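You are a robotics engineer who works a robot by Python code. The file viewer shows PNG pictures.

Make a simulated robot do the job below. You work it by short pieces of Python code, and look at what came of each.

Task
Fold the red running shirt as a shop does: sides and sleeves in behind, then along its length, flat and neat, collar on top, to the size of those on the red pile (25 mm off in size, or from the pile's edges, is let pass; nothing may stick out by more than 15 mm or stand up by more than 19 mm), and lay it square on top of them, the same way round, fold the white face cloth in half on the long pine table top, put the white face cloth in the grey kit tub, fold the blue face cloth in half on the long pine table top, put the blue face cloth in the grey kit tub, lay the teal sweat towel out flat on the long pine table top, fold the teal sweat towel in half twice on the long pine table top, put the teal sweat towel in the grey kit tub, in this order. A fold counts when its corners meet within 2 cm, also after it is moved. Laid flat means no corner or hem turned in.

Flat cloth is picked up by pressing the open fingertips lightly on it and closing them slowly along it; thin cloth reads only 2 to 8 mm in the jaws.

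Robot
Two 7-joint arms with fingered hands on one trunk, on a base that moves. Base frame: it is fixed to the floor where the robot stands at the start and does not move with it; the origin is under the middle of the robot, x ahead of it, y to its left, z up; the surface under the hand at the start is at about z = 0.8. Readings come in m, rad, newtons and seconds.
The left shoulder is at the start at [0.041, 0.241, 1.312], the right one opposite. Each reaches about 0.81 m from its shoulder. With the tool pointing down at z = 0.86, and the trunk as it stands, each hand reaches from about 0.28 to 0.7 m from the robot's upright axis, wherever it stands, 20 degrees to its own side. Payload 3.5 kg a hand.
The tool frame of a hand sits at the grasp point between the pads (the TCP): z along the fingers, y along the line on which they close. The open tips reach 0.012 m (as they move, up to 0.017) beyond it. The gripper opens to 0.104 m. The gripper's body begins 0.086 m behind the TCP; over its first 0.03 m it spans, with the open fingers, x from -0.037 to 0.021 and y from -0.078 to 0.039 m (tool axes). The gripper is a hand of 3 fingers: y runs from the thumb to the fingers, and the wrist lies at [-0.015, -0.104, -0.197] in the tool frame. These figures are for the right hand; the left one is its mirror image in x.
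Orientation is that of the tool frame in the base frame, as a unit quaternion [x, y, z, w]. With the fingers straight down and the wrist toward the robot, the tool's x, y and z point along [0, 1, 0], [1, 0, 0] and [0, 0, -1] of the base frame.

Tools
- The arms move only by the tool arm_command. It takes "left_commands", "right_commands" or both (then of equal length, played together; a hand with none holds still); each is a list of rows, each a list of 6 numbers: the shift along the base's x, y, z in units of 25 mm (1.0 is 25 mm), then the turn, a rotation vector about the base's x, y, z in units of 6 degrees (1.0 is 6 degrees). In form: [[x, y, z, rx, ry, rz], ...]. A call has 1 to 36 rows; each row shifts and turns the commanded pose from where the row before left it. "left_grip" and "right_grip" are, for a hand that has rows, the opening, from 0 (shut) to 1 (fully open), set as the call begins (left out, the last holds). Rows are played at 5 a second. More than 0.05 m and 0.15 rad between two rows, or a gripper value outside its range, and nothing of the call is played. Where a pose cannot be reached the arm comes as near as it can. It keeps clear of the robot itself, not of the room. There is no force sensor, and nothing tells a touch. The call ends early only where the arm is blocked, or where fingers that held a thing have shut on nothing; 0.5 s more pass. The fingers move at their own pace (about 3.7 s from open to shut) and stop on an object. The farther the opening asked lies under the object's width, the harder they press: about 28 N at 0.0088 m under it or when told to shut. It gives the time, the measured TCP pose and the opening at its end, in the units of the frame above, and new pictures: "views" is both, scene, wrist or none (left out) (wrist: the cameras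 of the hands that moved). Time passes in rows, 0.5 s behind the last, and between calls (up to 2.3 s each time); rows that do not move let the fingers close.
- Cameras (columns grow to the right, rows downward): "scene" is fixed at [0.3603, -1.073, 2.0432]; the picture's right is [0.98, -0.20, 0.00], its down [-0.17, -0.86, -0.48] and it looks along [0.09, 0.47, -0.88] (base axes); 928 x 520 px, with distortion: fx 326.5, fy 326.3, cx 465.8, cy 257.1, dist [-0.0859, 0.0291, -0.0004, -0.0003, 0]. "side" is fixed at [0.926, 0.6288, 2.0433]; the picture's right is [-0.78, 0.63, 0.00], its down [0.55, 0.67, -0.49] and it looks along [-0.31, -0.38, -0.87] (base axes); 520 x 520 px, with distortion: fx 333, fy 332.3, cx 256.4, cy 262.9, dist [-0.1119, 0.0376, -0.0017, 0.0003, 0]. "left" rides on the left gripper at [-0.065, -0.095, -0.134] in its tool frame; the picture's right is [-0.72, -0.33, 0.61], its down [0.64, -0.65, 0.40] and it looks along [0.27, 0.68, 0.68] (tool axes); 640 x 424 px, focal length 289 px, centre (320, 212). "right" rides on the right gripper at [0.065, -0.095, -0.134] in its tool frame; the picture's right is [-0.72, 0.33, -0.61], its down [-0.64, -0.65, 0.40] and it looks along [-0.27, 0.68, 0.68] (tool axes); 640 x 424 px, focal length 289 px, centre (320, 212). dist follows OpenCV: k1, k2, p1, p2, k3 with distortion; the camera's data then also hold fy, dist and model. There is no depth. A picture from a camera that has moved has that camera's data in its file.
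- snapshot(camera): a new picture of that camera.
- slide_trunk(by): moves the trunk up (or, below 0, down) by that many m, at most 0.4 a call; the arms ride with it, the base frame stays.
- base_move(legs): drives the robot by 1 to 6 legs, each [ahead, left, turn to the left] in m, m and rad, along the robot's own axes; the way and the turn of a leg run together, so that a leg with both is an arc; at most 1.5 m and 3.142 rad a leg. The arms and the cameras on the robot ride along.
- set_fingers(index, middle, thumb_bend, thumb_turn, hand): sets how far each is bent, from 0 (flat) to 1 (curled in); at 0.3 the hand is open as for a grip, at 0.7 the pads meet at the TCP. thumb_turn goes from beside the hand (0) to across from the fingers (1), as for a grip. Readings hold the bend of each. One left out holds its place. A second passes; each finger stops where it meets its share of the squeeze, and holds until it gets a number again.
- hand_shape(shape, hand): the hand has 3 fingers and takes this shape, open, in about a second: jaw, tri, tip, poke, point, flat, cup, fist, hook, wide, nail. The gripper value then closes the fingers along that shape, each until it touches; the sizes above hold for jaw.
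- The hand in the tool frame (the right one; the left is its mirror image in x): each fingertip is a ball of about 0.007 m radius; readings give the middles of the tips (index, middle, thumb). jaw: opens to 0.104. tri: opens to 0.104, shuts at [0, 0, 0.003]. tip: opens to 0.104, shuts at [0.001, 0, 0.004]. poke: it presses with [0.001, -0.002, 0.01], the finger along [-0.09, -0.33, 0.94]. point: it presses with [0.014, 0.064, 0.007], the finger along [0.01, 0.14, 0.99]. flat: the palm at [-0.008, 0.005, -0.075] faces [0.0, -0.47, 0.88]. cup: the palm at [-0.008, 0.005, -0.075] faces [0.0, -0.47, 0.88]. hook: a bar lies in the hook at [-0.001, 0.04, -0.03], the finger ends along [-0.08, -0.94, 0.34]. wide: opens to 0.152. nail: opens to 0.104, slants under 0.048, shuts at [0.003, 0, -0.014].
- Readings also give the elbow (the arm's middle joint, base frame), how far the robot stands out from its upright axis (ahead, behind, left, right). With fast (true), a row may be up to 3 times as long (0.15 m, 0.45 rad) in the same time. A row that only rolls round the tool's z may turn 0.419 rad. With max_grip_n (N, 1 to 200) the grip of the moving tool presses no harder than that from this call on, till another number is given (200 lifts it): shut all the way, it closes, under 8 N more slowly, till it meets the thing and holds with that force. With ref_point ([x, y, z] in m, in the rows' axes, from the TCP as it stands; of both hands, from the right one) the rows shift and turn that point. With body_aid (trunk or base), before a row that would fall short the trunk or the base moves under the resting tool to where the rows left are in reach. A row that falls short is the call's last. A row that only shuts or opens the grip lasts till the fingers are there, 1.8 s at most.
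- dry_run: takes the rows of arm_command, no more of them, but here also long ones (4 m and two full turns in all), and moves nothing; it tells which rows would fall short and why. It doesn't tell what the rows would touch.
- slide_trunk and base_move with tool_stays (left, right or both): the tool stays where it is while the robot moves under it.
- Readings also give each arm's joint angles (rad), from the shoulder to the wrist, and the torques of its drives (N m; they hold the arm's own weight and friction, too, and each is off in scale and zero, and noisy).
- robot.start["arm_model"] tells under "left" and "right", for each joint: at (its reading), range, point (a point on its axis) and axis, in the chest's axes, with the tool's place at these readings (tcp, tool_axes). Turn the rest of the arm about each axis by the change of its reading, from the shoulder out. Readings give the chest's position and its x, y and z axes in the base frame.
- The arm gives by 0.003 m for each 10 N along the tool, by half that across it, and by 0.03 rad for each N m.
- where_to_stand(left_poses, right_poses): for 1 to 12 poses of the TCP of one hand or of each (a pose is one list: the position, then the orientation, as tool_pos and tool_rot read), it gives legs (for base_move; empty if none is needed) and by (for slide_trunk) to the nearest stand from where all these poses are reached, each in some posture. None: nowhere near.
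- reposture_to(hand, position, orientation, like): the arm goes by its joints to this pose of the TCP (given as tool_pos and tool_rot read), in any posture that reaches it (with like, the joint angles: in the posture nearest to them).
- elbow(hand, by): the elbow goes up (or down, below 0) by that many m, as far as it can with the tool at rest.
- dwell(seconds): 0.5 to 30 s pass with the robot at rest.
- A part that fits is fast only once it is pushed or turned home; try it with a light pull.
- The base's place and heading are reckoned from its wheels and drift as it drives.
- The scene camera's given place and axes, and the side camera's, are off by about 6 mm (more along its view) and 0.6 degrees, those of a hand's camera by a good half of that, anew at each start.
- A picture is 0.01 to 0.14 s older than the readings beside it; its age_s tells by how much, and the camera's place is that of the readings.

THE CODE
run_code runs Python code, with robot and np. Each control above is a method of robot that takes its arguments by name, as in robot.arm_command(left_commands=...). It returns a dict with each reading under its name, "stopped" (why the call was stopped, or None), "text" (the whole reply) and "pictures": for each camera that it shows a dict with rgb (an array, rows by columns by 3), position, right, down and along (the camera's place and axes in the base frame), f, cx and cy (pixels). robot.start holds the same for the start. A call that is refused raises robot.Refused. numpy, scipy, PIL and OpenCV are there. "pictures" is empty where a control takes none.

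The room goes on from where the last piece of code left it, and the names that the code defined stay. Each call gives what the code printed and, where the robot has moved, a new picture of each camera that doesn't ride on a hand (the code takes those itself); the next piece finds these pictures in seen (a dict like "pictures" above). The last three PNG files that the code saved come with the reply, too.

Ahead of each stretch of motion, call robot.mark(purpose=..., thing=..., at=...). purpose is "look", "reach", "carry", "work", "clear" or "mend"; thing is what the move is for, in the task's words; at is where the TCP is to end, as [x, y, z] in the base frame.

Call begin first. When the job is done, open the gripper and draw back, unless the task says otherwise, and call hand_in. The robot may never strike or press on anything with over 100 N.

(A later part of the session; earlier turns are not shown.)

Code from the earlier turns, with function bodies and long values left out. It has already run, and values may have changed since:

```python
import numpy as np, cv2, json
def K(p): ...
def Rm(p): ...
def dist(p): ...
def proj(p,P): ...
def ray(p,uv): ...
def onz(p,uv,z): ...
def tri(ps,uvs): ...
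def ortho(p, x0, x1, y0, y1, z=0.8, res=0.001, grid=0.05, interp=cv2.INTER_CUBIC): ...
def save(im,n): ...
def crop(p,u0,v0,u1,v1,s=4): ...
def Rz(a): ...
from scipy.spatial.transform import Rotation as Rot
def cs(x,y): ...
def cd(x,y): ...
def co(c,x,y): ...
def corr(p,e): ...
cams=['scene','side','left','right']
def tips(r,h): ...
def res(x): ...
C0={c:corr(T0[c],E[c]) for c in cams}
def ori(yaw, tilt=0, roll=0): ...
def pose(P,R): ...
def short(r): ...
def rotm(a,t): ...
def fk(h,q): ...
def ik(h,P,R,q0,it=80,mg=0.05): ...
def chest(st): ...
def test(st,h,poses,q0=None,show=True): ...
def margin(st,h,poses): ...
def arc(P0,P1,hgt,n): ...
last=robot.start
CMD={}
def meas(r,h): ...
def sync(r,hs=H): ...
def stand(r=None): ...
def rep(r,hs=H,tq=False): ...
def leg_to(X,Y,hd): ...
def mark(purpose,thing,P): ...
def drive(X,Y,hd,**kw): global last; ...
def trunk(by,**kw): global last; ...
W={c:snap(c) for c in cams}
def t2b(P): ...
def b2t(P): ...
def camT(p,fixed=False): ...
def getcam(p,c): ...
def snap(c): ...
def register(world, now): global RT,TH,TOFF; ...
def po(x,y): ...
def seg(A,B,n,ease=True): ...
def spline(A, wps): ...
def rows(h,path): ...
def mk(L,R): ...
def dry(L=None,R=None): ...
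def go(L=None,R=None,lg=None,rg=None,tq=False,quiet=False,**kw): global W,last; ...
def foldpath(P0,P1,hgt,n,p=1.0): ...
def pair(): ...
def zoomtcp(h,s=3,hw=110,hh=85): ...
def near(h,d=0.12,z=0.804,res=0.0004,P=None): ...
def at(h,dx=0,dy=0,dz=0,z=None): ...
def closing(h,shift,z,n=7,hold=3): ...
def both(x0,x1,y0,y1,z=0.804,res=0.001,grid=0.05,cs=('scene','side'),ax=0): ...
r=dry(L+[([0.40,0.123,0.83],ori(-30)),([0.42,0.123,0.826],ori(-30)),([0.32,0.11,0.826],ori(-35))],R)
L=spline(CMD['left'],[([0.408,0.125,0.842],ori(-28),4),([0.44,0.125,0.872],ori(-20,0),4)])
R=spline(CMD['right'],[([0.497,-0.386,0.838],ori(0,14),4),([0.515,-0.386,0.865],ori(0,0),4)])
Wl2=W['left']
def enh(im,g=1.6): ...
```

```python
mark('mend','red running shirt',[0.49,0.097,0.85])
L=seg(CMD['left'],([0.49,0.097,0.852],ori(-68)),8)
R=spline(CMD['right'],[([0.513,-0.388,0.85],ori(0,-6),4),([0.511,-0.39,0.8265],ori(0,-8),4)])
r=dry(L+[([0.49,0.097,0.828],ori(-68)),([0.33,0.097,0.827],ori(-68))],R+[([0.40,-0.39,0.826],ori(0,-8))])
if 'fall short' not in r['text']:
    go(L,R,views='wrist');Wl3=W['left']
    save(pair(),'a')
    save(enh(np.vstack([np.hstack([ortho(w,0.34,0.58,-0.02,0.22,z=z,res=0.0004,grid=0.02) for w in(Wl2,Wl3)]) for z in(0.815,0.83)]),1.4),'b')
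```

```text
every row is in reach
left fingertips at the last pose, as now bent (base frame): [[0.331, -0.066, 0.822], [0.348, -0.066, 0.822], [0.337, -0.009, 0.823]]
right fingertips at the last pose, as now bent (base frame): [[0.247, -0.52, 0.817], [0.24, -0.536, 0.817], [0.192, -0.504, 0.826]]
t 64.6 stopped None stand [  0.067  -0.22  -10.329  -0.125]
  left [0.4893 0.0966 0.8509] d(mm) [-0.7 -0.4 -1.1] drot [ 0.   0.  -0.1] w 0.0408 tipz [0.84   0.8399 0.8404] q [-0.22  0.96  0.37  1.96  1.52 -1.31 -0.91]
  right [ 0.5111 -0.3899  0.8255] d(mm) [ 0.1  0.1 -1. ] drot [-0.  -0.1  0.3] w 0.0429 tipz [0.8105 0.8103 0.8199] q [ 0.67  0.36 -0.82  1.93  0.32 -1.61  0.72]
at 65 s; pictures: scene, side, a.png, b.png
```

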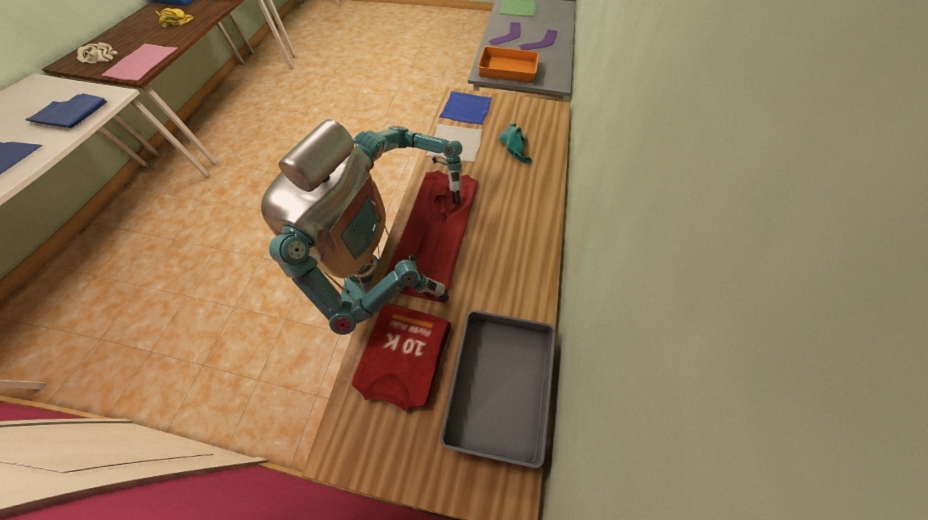

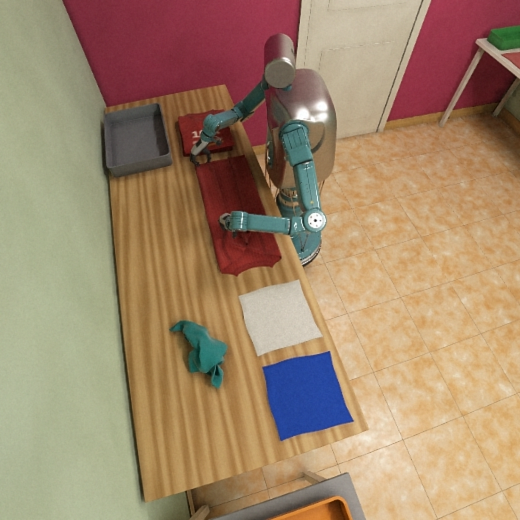

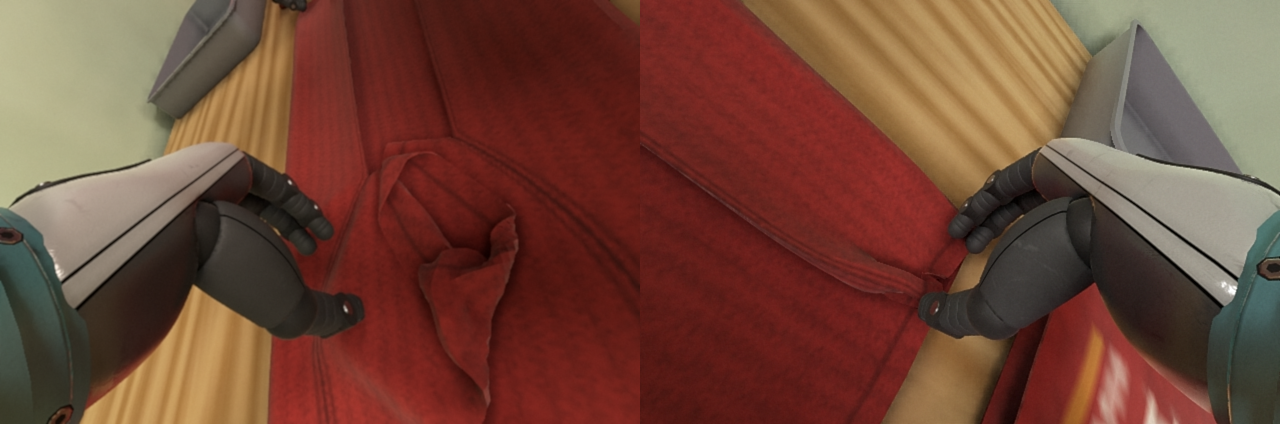

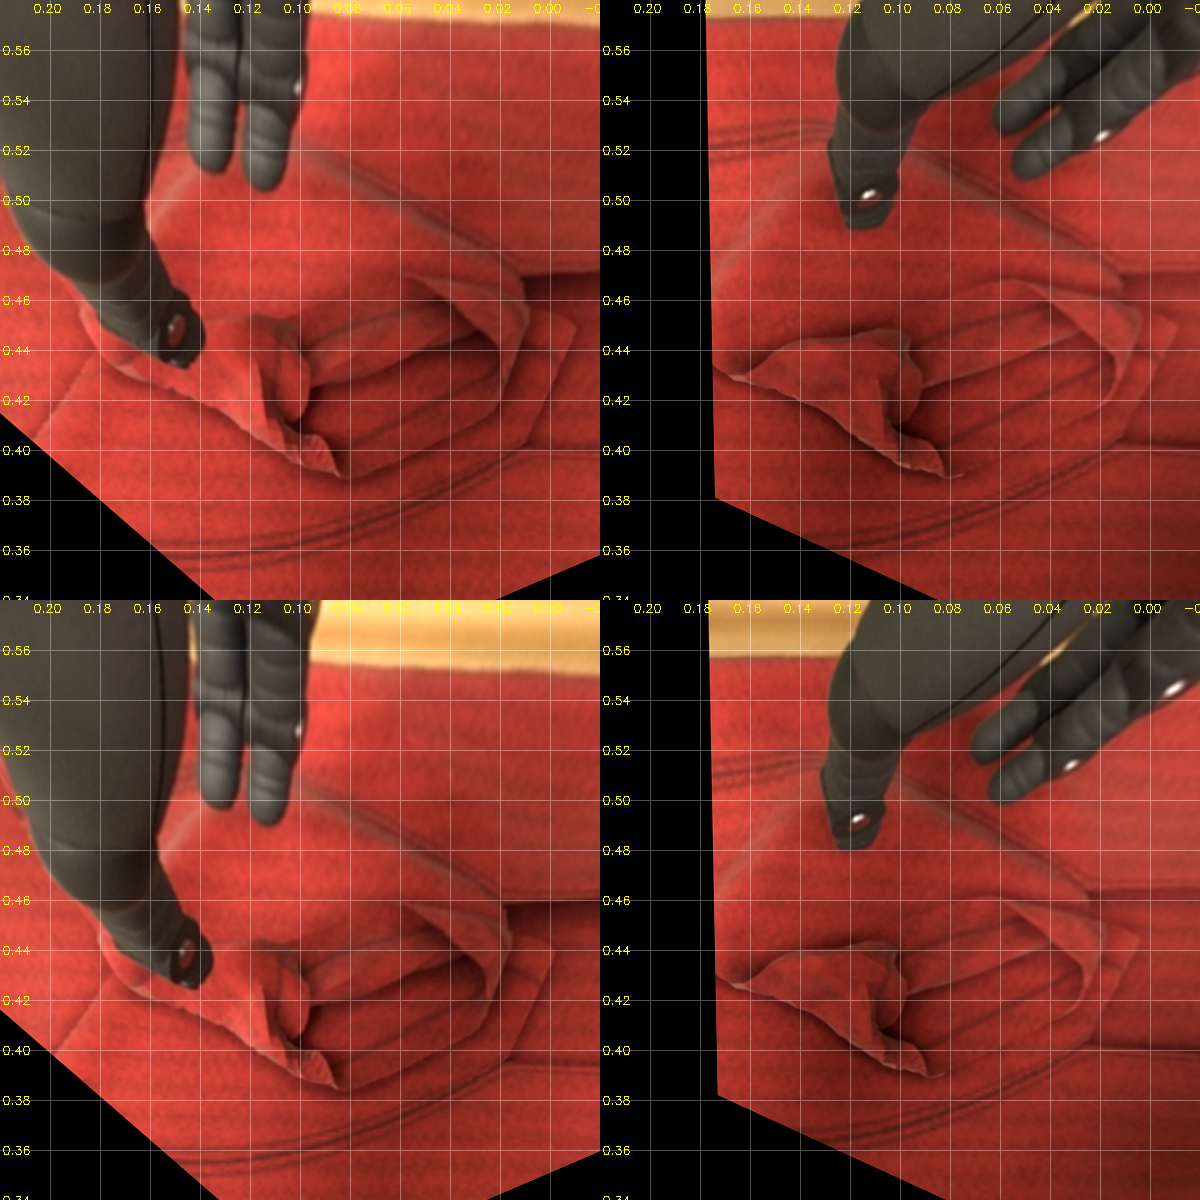

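```python
mark('mend','red running shirt',[0.33,0.113,0.826])
L=seg(CMD['left'],([0.480,0.080,0.8265],ori(-68)),4);L+=seg(L[-1],([0.325,0.115,0.825],ori(-68)),13);L+=seg(L[-1],([0.37,0.13,0.885],ori(-68)),5)
R=seg(CMD['right'],([0.405,-0.39,0.826],ori(0,-8)),12);R+=seg(R[-1],([0.42,-0.37,0.875],ori(0,0)),5)
r=dry(L,R)
if 'fall short' not in r['text']:
    go(L,R,views='both');W['side']=snap('side')
    save(enh(pair(),1.3),'a');save(enh(both(0.2,0.75,-0.48,0.36,ax=1,res=0.0011),1.3),'b')
```

```text
every row is in reach
left fingertips at the last pose, as now bent (base frame): [[0.38, -0.051, 0.88], [0.397, -0.051, 0.88], [0.387, 0.006, 0.881]]
right fingertips at the last pose, as now bent (base frame): [[0.273, -0.509, 0.87], [0.267, -0.525, 0.87], [0.218, -0.494, 0.871]]
t 69.4 stopped None stand [  0.067  -0.22  -10.329  -0.125]
  left [0.3699 0.1292 0.8838] d(mm) [-0.1 -0.8 -1.2] drot [-0.   0.1 -0.1] w 0.0408 tipz [0.8729 0.8728 0.8733] q [-0.77  0.74  0.93  2.26  1.66 -1.41 -1.03]
  right [ 0.4197 -0.3702  0.8741] d(mm) [-0.3 -0.2 -0.9] drot [-0.3  0.   0.1] w 0.0429 tipz [0.863  0.8627 0.8644] q [ 0.53  0.43 -0.91  2.4   0.12 -1.82  0.86]
at 69 s; pictures: scene, side, a.png, b.png
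```

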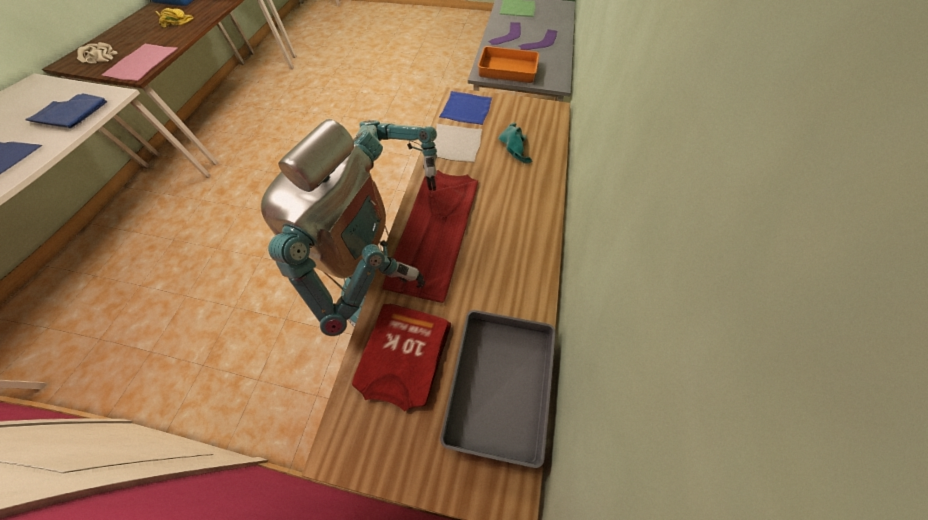

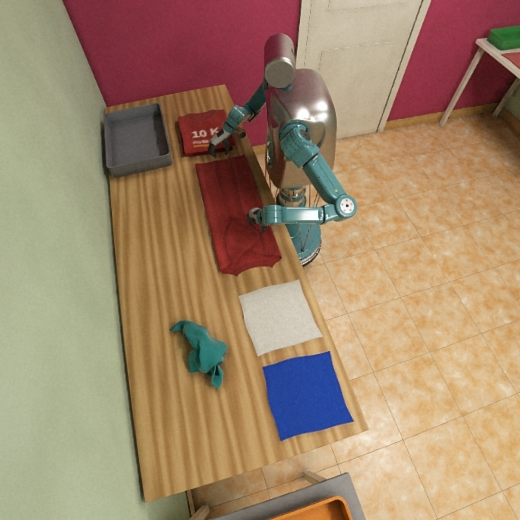

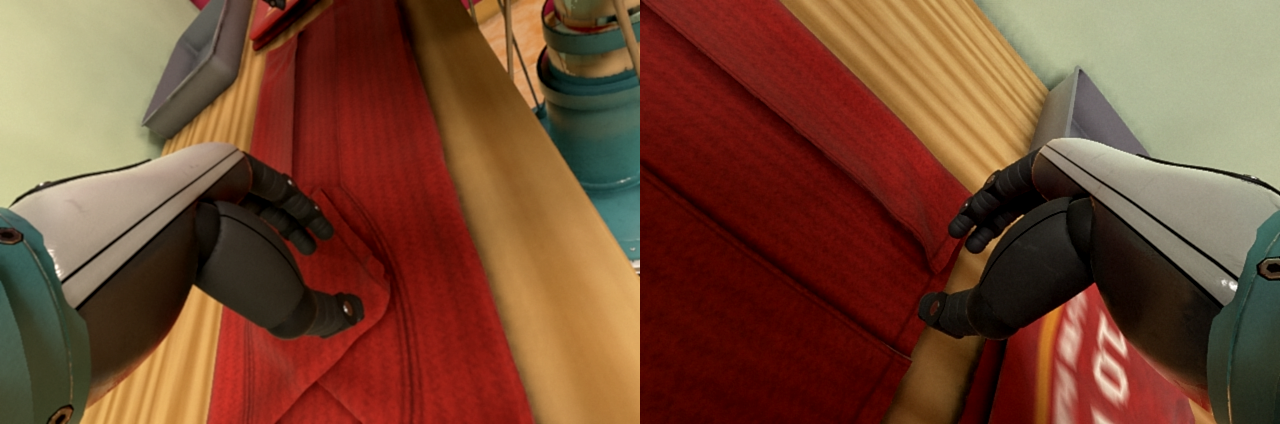

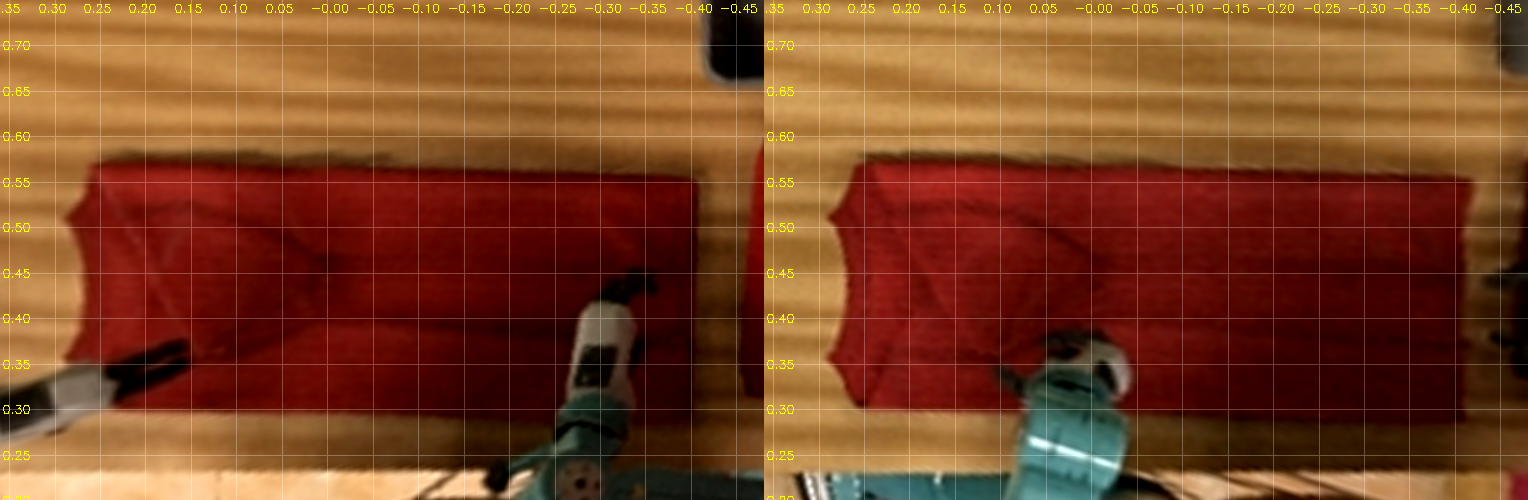

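```python
print('wall',onz(C0['scene'],[(270,465),(100,432),(20,420)],0.0))
s=stand();cp=b2t(last['chest position']);print(Rz(-np.radians(s[2]))@(cp-[s[0],s[1],0]))
def emu(st,path):
    s=stand();R=Rz(np.radians(s[2]-st[2]))
    return [(np.array([s[0],s[1],0])+R@(np.array(P)-[st[0],st[1],0]),R@Rr) for P,Rr in path]
def drye(st,L,R):
    t=robot.dry_run(**mk(emu(st,L) if L else None,emu(st,R) if R else None))['text']
    return ' | '.join(l[:230] for l in t.split('\n') if 'fingertips' not in l)
for Xb,hd in [(-0.05,15),(-0.02,15),(0.0,10),(-0.05,25),(0.0,25)]:
    st=(Xb,0,hd)
    ys=[(0.05,0.9),(0.2,0.85),(0.2,0.815),(0.13,0.91),(0.05,1.0),(0,1.04),(-0.1,0.95),(-0.15,0.88),(-0.2,0.825),(-0.28,0.825)]
    L=[([0.325,y,z],ori(-65)) for y,z in ys];R=[([0.545,y,z],ori(65)) for y,z in ys]
    print(st,drye(st,L,R))
```

```text
wall [[-0.28647431 -1.24933191  0.        ]
 [-1.34277423 -1.31368546  0.        ]
 [-1.82109425 -1.33291752  0.        ]]
[0.05079842 0.00130037 1.1884    ]
(-0.05, 0, 15) left hand would fall short: row 1, 10 (row 1: joint 4 at its end (1 is at the shoulder); short by 0.305 m and 0.244 rad; no clear posture reaches the last pose from here; it does with the base -0.141 m ahead and -0.141 to the left
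(-0.02, 0, 15) left hand would fall short: row 1, 10 (row 1: joint 4 at its end (1 is at the shoulder); short by 0.327 m and 0.279 rad; no clear posture reaches the last pose from here; it does with the base -0.141 m ahead and -0.141 to the left
(0.0, 0, 10) left hand would fall short: row 1, 2, 10 (row 1: joint 4 at its end (1 is at the shoulder); short by 0.3 m and 0.227 rad; no clear posture reaches the last pose from here; it does with the base -0.071 m ahead and -0.071 to the lef
(-0.05, 0, 25) left hand would fall short: row 1, 8, 9, 10 (row 1: joint 4 at its end (1 is at the shoulder); short by 0.393 m and 0.419 rad; no clear posture reaches the last pose from here; it does with the base -0.141 m ahead and -0.141 to th
(0.0, 0, 25) left hand would fall short: row 1, 2, 9, 10 (row 1: joint 4 at its end (1 is at the shoulder); short by 0.384 m and 0.436 rad; no clear posture reaches the last pose from here; it does with the base 0.0 m ahead and -0.2 to the lef
at 69 s; pictures: scene, side
```

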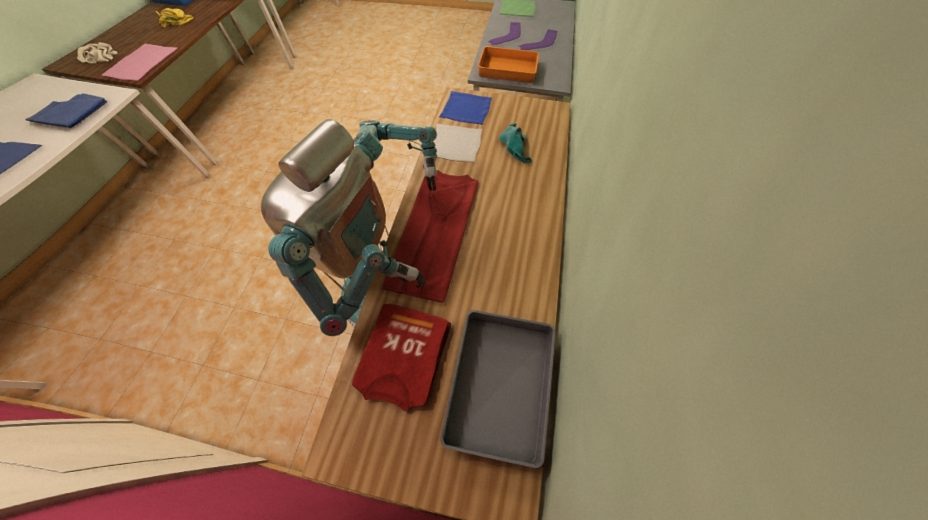

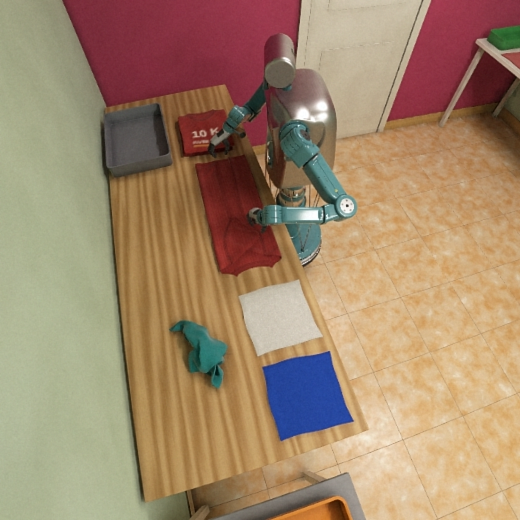

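```python
def chest(st):
    X,Y,hd,dz=st;Rh=Rz(np.radians(hd));f=-dz/0.125
    return np.array([X,Y,0])+Rh@np.array([0.022+0.029*f,0,1.3131+dz]),Rh@Rot.from_euler('y',3.3+4.85*f,degrees=True).as_matrix()
for Xb,hd in [(-0.05,15),(-0.02,15),(0.0,10),(-0.03,10),(-0.05,5)]:
    st=(Xb,0,hd,-0.125)
    ys=[(0.2,0.85),(0.2,0.815),(0.13,0.91),(0.05,1.0),(0,1.04),(-0.1,0.95),(-0.15,0.88),(-0.2,0.825),(-0.23,0.825)]
    L=[([0.36,0.35,0.87],ori(-45))]+[([0.325,y,z],ori(-65)) for y,z in ys];R=[([0.50,-0.05,0.9],ori(30))]+[([0.545,y,z],ori(65)) for y,z in ys]
    print(st,drye(st,L,R));print([round(float(margin(st,'left',[l])),3) for l in L],[round(float(margin(st,'right',[l])),3) for l in R])
```

```text
(-0.05, 0, 15, -0.125) left hand would fall short: row 10 (row 10: joint 2 at its end (1 is at the shoulder); short by 0.032 m and 0.0 rad; no clear posture reaches the last pose from here; it does with the base -0.071 m ahead and -0.071 to the left and
[0.155, 0.119, 0.134, 0.098, 0.103, 0.124, 0.155, 0.113, 0.064, 0.044] [0.112, 0.025, 0.015, 0.074, 0.114, 0.126, 0.142, 0.129, 0.106, 0.1]
(-0.02, 0, 15, -0.125) left hand would fall short: row 10 (row 10: joint 2 at its end (1 is at the shoulder); short by 0.022 m and 0.0 rad; no clear posture reaches the last pose from here; it does with the base -0.071 m ahead and -0.071 to the left and
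[0.13, 0.092, 0.107, 0.069, 0.075, 0.097, 0.149, 0.134, 0.084, 0.062] [0.084, 0.048, 0.038, 0.1, 0.142, 0.155, 0.156, 0.158, 0.134, 0.127]
(0.0, 0, 10, -0.125) every row is in reach
[0.097, 0.055, 0.072, 0.029, 0.035, 0.06, 0.117, 0.163, 0.11, 0.087] [0.087, 0.043, 0.033, 0.095, 0.139, 0.153, 0.156, 0.16, 0.136, 0.13]
(-0.03, 0, 10, -0.125) every row is in reach
[0.121, 0.081, 0.097, 0.057, 0.063, 0.086, 0.139, 0.143, 0.092, 0.07] [0.114, 0.02, 0.01, 0.07, 0.111, 0.124, 0.142, 0.131, 0.109, 0.103]
(-0.05, 0, 5, -0.125) right hand would fall short: row 2, 3 (row 2: joint 2 at its end (1 is at the shoulder); short by 0.012 m and 0.035 rad; another posture of the arm reaches the last pose; with body_aid the robot looks for a place from which the ro
[0.121, 0.08, 0.097, 0.056, 0.06, 0.083, 0.136, 0.147, 0.095, 0.074] [0.154, -0.017, -0.026, 0.031, 0.071, 0.084, 0.102, 0.092, 0.073, 0.068]
at 69 s; pictures: scene, side
```

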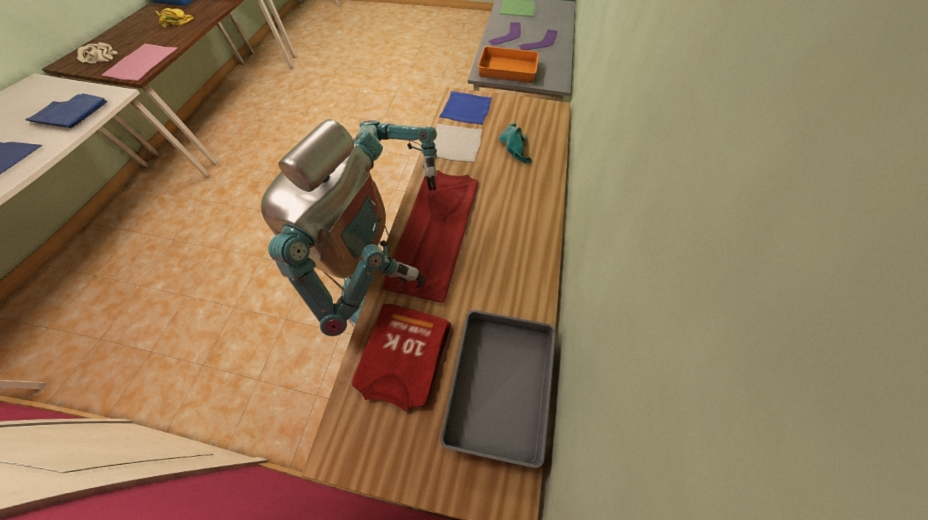

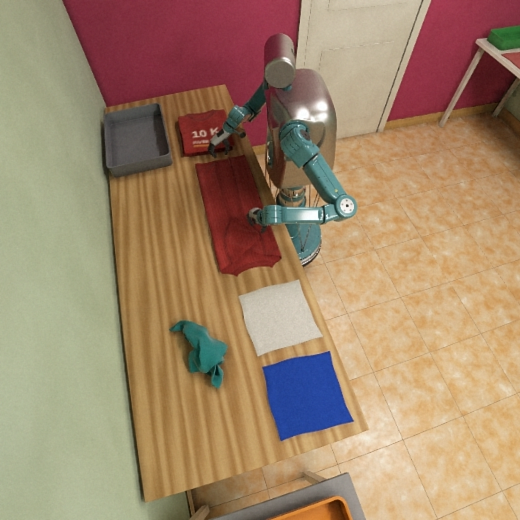

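```python
mark('reach','red running shirt',[0.323,0.233,0.85])
drive(-0.01,0.045,10)
L=spline(CMD['left'],[([0.27,0.36,0.875],ori(-60),5),([0.322,0.236,0.85],ori(-72,3),7)])
R=spline(CMD['right'],[([0.48,0.10,0.885],ori(45),6),([0.546,0.23,0.85],ori(72),6)])
r=dry(L,R)
if 'fall short' not in r['text']:
    go(L,R,lg=0.36,rg=0.36,views='both');W['side']=snap('side')
    save(enh(pair(),1.3),'a');save(enh(both(0.2,0.75,-0.48,0.36,ax=1,res=0.0011),1.3),'b');save(enh(np.hstack([near('left',z=0.806),near('right',z=0.806)]),1.3),'c')
```

```text
t 71.7 stopped None stand [-0.013  0.043 10.183 -0.125]
  left [0.1496 0.4751 0.8835] d(mm) [0. 0. 0.] drot [0. 0. 0.] w 0.0408 tipz [0.8727 0.8726 0.8729] q [-0.77  0.74  0.92  2.26  1.66 -1.41 -1.03]
  right [0.3692 0.0239 0.8743] d(mm) [0. 0. 0.] drot [0. 0. 0.] w 0.0429 tipz [0.8632 0.863  0.8646] q [ 0.53  0.43 -0.91  2.4   0.12 -1.82  0.86]
every row is in reach
left fingertips at the last pose, as now bent (base frame): [[0.374, 0.066, 0.848], [0.391, 0.064, 0.848], [0.384, 0.122, 0.846]]
right fingertips at the last pose, as now bent (base frame): [[0.601, 0.029, 0.846], [0.614, 0.018, 0.846], [0.569, -0.019, 0.847]]
t 75.3 stopped None stand [-0.013  0.044 10.183 -0.125]
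  left [0.322  0.2363 0.8501] d(mm) [-0.   0.3  0.1] drot [-0.   0.1  0.1] w 0.0372 tipz [0.841  0.8399 0.8387] q [ 0.46  0.75 -0.57  2.15  1.23 -1.3  -0.58]
  right [0.5463 0.2294 0.8494] d(mm) [ 0.3 -0.6 -0.6] drot [ 0.   0.  -0.1] w 0.0382 tipz [0.838  0.8384 0.8393] q [ 1.17 -0.07 -0.99  0.91  0.99 -1.03 -0.35]
at 75 s; pictures: scene, side, a.png, b.png, c.png
```

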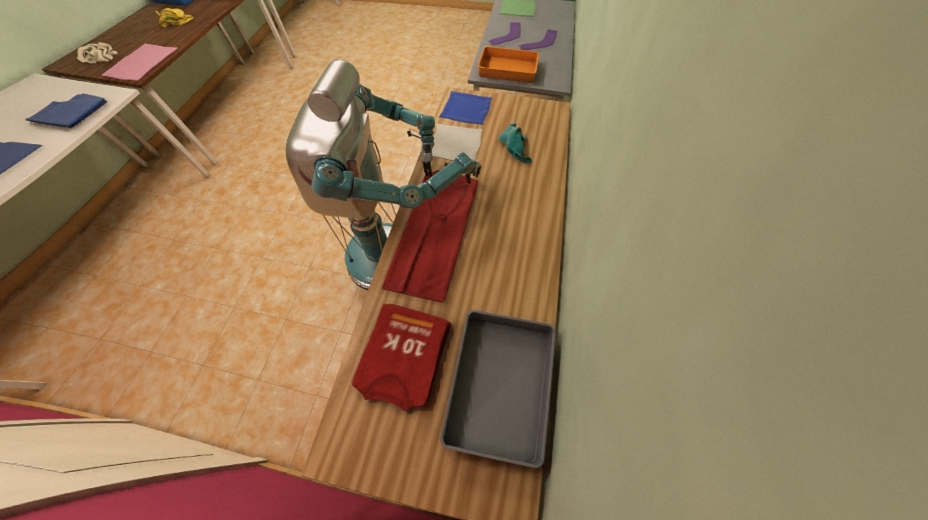

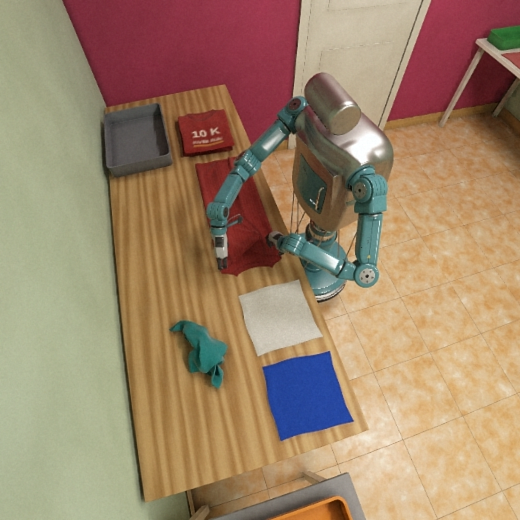

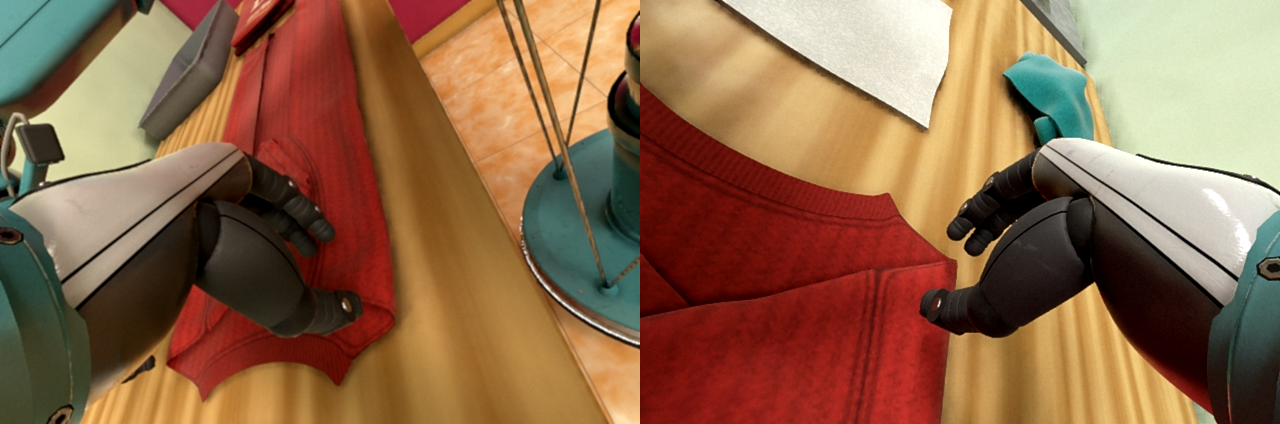

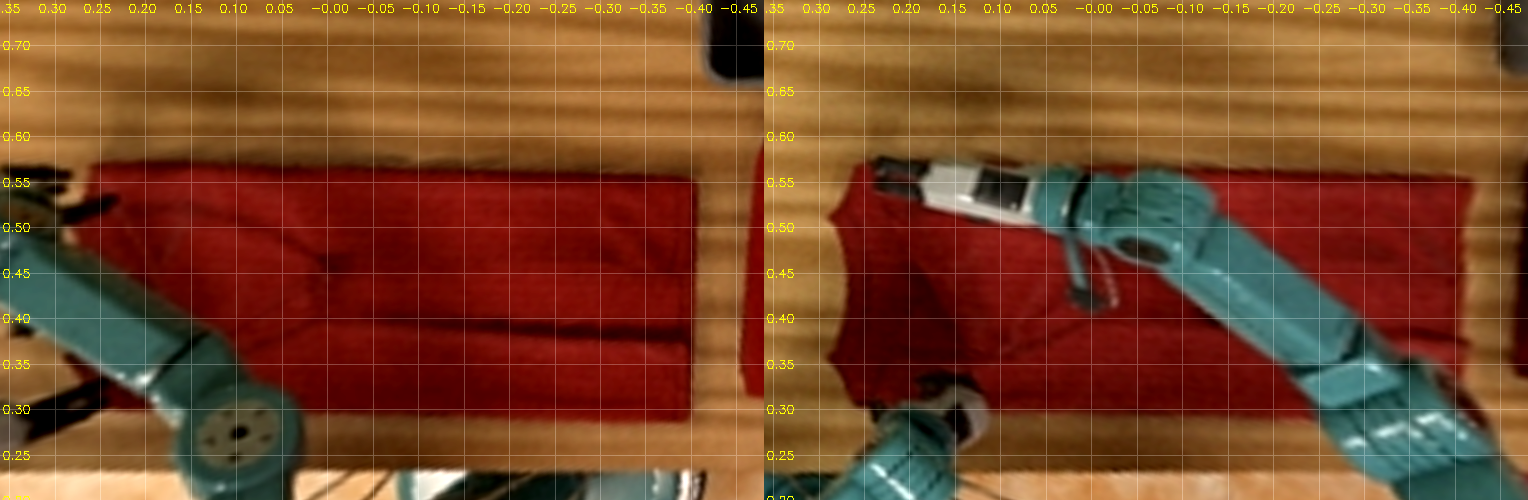

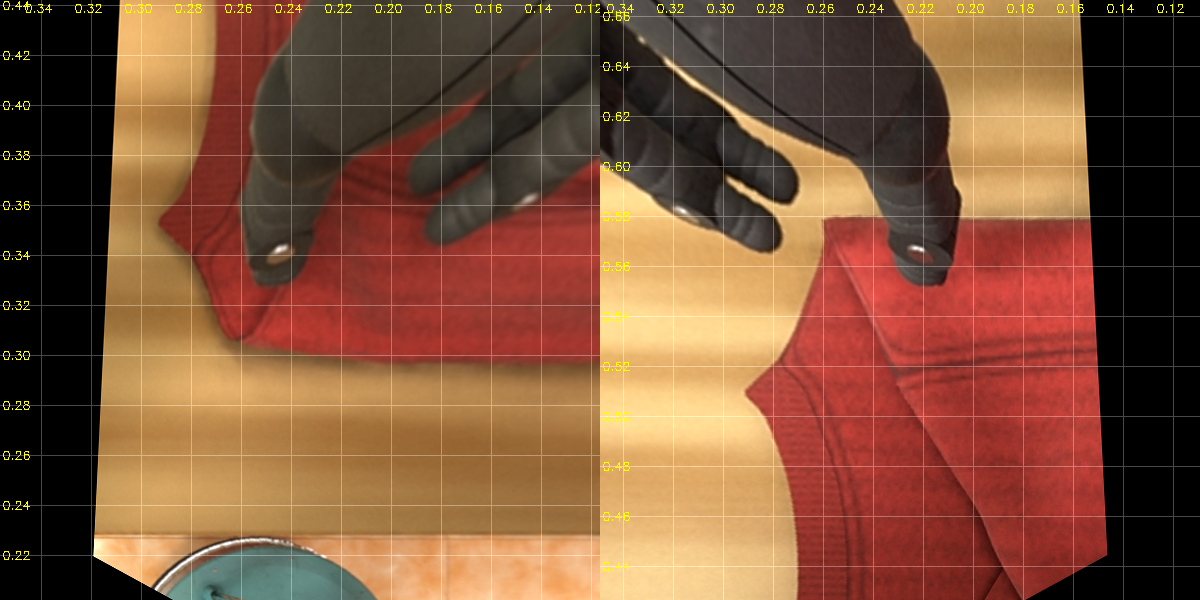

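```python
mark('reach','red running shirt',[0.328,0.24,0.814])
go(seg(CMD['left'],([0.328,0.240,0.8138],ori(-72,3)),5),seg(CMD['right'],([0.544,0.2345,0.8142],ori(72)),5),tq=True,views='wrist')
z0=np.hstack([zoomtcp('left'),zoomtcp('right')])
mark('work','red running shirt',[0.332,0.226,0.8125])
go(closing('left',0.015,0.8122,n=5,hold=3),closing('right',-0.015,0.8125,n=5,hold=3),lg=0,rg=0,tq=True,views='wrist')
z1=np.hstack([zoomtcp('left'),zoomtcp('right')])
mark('work','red running shirt',[0.331,0.185,0.86])
go(seg(CMD['left'],([0.331,0.185,0.86],ori(-72,3)),5),seg(CMD['right'],([0.541,0.181,0.86],ori(72)),5),views='both');W['side']=snap('side')
save(enh(np.vstack([z0,z1]),1.3),'a');save(enh(both(0.2,0.75,-0.48,0.36,ax=1,res=0.0011),1.3),'b');save(enh(pair(),1.3),'c')
```

```text
t 76.7 stopped None stand [-0.013  0.044 10.183 -0.125]
  left [0.3279 0.2398 0.8146] d(mm) [-0.1 -0.2  0.8] drot [-0.   0.1  0. ] w 0.0372 tipz [0.8055 0.8044 0.8032] q [ 0.42  0.73 -0.6   2.06  1.2  -1.23 -0.68]
    tq [8.69, 2.49, 4.36, 3.47, 0.19, 0.51, 0.05] tips [[-0.0063, 0.0253, 0.0034], [0.011, 0.0262, 0.0045], [0.0009, -0.0272, 0.003]] bend [0.55, 0.55, 0.55, 1.0]
  right [0.5452 0.2342 0.8153] d(mm) [ 1.2 -0.3  1.1] drot [ 0.   0.  -0.1] w 0.0385 tipz [0.8039 0.8043 0.8055] q [ 1.21 -0.09 -1.17  0.78  1.14 -0.88 -0.38]
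    tq [12.48, -3.0, 2.65, 2.98, 0.36, 0.47, -0.01] tips [[0.0059, 0.0253, 0.0044], [-0.0117, 0.0248, 0.004], [0.0006, -0.0264, 0.0028]] bend [0.56, 0.56, 0.55, 1.0]
t 78.8 stopped None stand [-0.013  0.044 10.183 -0.125]
  left [0.3329 0.2253 0.8144] d(mm) [ 0.3 -0.4  2.2] drot [-0.2 -0.2  0.1] w 0.0 tipz [0.8034 0.8045 0.8025] q [ 0.44  0.68 -0.62  2.05  1.16 -1.24 -0.65]
    tq [7.1, 2.82, 2.76, 2.82, 0.12, -0.13, 0.11] tips [[-0.01, 0.0021, 0.0041], [0.0108, 0.0022, 0.003], [0.0001, -0.0123, 0.0042]] bend [0.7, 0.71, 0.7, 1.0]
  right [0.5399 0.2206 0.8157] d(mm) [0.5 0.4 3.2] drot [ 0.1  0.  -0.1] w 0.0 tipz [0.8043 0.8036 0.8049] q [ 1.25  0.   -1.32  0.9   1.23 -0.84 -0.29]
    tq [10.69, -1.11, 2.02, 1.33, -0.02, 0.25, -0.08] tips [[0.0065, 0.0023, 0.0044], [-0.0111, 0.0045, 0.0051], [-0.0016, -0.0121, 0.0038]] bend [0.71, 0.7, 0.7, 1.0]
t 81.0 stopped None stand [-0.013  0.044 10.183 -0.125]
  left [0.3312 0.1859 0.8601] d(mm) [0.2 0.9 0.1] drot [-0.   0.1  0. ] w 0.0 tipz [0.849  0.8503 0.8487] q [ 0.55  0.6  -0.67  2.16  1.1  -1.36 -0.45]
  right [0.542  0.1804 0.8598] d(mm) [ 1.  -0.6 -0.2] drot [ 0.   0.  -0.1] w 0.0 tipz [0.85   0.8492 0.8499] q [ 1.29  0.18 -1.29  1.18  1.22 -0.94 -0.19]
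at 81 s; pictures: scene, side, a.png, b.png, c.png
```

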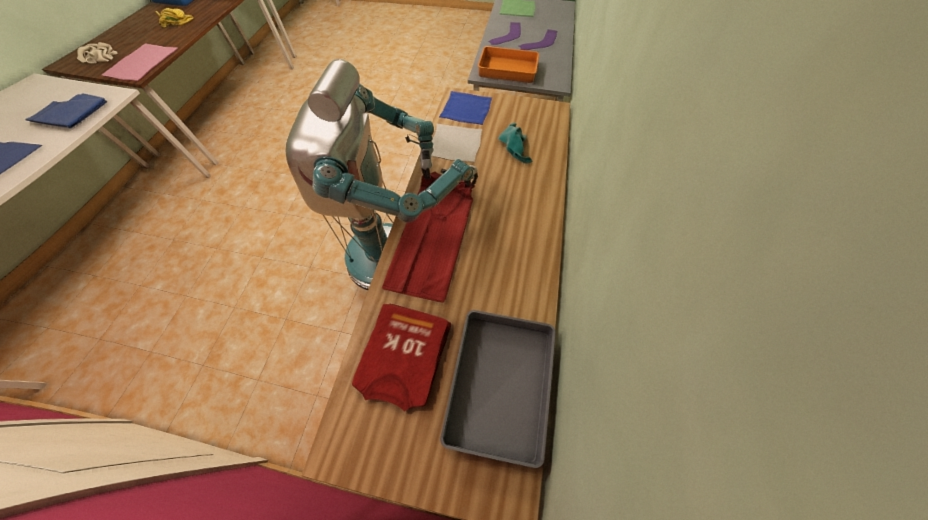

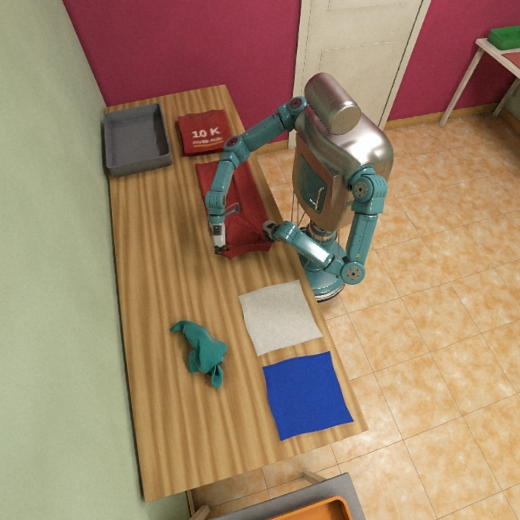

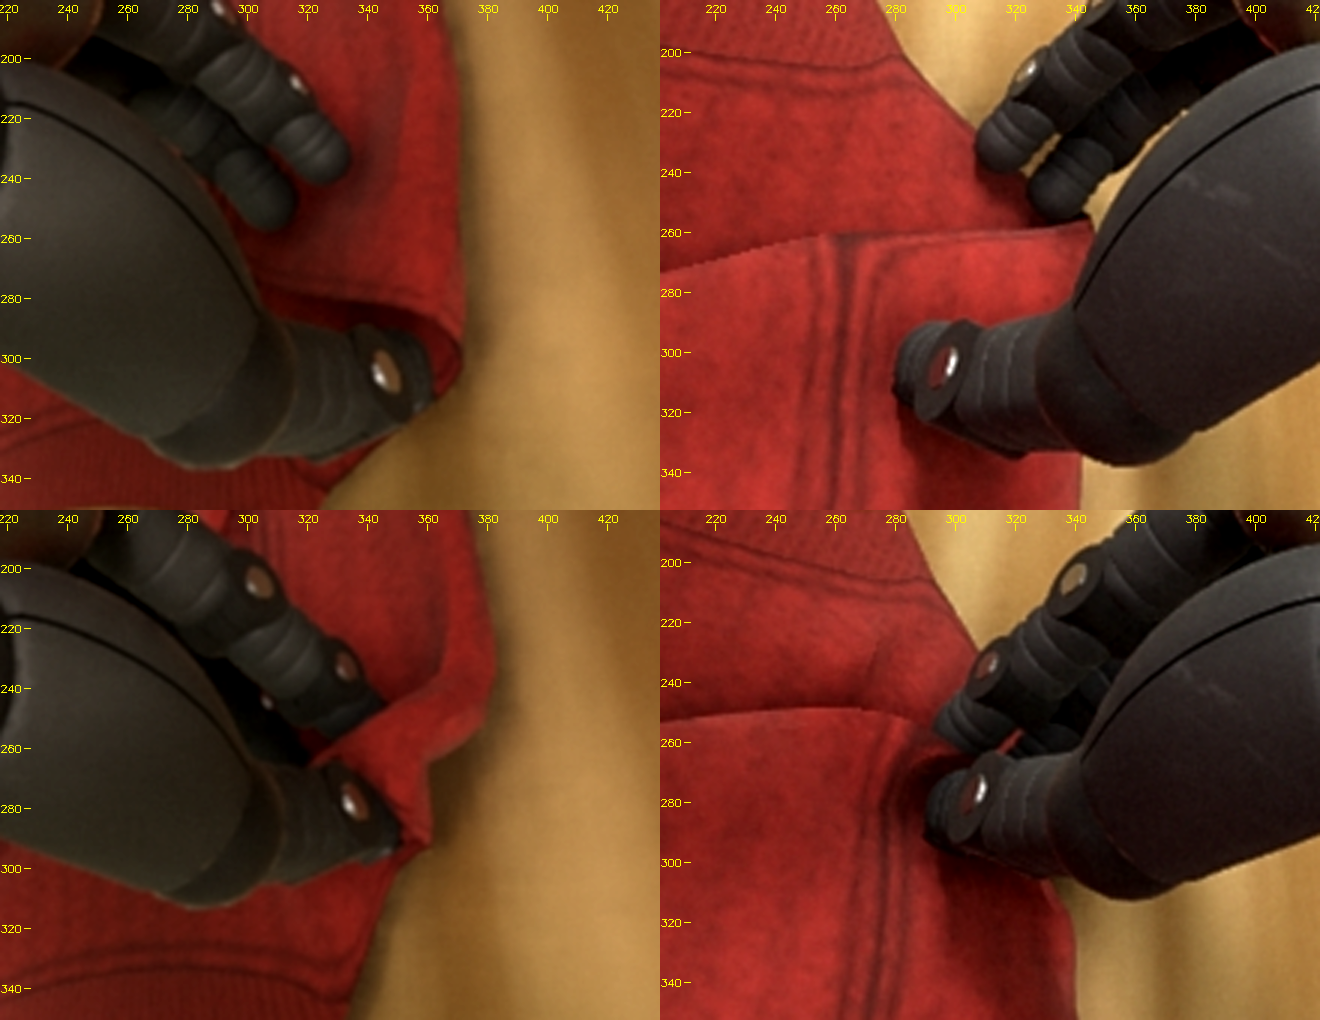

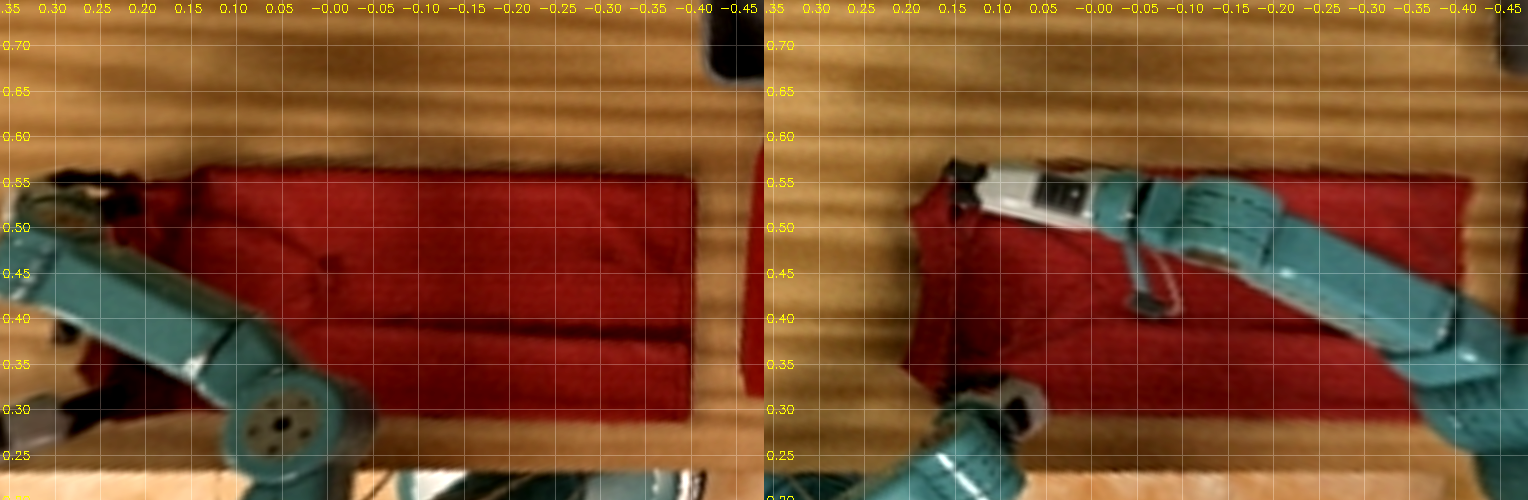

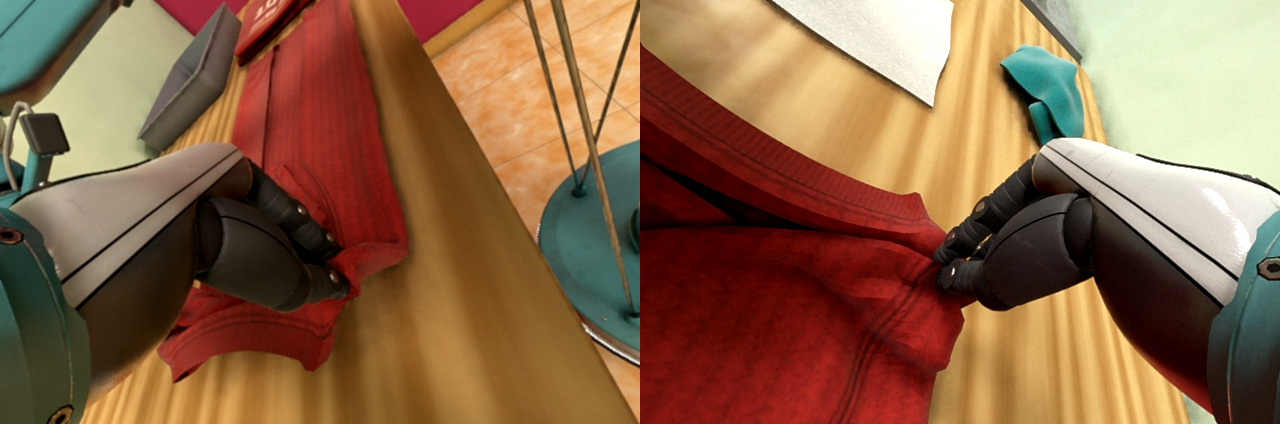

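```python
print(robot.snapshot(camera='left')['text'][:80]); rep(last)
mark('work','red running shirt',[0.327,0.05,1.0])
L=seg(CMD['left'],([0.327,0.052,1.005],ori(-72,0)),9);R=seg(CMD['right'],([0.537,0.047,1.005],ori(72,3)),9)
r=dry(L,R)
if 'fall short' not in r['text']:
    go(L,R,views='wrist');p1=pair()
    mark('work','red running shirt',[0.322,-0.17,1.005])
    s=stand();drive(s[0]-0.005,s[1]-0.222,s[2])
    for c in cams: W[c]=snap(c)
    save(enh(np.vstack([p1,pair()]),1.3),'a');save(enh(both(0.2,0.75,-0.48,0.36,ax=1,res=0.0011),1.3),'b')
```

```text
taken
t 81.0 stopped None stand [-0.013  0.044 10.183 -0.125]
  left [0.3312 0.1859 0.8601] d(mm) [0.2 0.9 0.1] drot [-0.   0.1  0. ] w 0.0 tipz [0.849  0.8503 0.8487] q [ 0.55  0.6  -0.67  2.16  1.1  -1.36 -0.45]
  right [0.542  0.1804 0.8598] d(mm) [ 1.  -0.6 -0.2] drot [ 0.   0.  -0.1] w 0.0 tipz [0.85   0.8492 0.8499] q [ 1.29  0.18 -1.29  1.18  1.22 -0.94 -0.19]
every row is in reach
left fingertips at the last pose, as now bent (base frame): [[0.311, -0.082, 1.001], [0.327, -0.083, 1.002], [0.32, -0.068, 1.001]]
right fingertips at the last pose, as now bent (base frame): [[0.507, -0.158, 1.002], [0.522, -0.169, 1.002], [0.506, -0.171, 1.001]]
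t 83.2 stopped None stand [-0.013  0.044 10.183 -0.125]
  left [0.3271 0.0517 1.0057] d(mm) [ 0.1 -0.3  0.7] drot [-0.1 -0.   0.1] w 0.0 tipz [0.9944 0.9958 0.9949] q [ 1.1   0.18 -0.92  2.16  1.11 -1.65  0.17]
  right [0.5372 0.0463 1.0047] d(mm) [ 0.2 -0.7 -0.3] drot [-0.1  0.2  0. ] w 0.0 tipz [0.9949 0.9942 0.9943] q [ 1.42  0.64 -1.12  1.65  1.46 -1.17 -0.16]
t 85.9 stopped None stand [-0.019 -0.177  9.381 -0.125]
  left [ 0.3213 -0.1732  1.0052] d(mm) [0. 0. 0.] drot [0. 0. 0.] w 0.0 tipz [0.9939 0.9953 0.9944] q [ 1.1   0.18 -0.92  2.16  1.11 -1.66  0.17]
  right [ 0.5319 -0.1799  1.0043] d(mm) [0. 0. 0.] drot [0. 0. 0.] w 0.0 tipz [0.9945 0.9938 0.9939] q [ 1.42  0.64 -1.12  1.65  1.46 -1.17 -0.16]
at 87 s; pictures: scene, side, a.png, b.png
```

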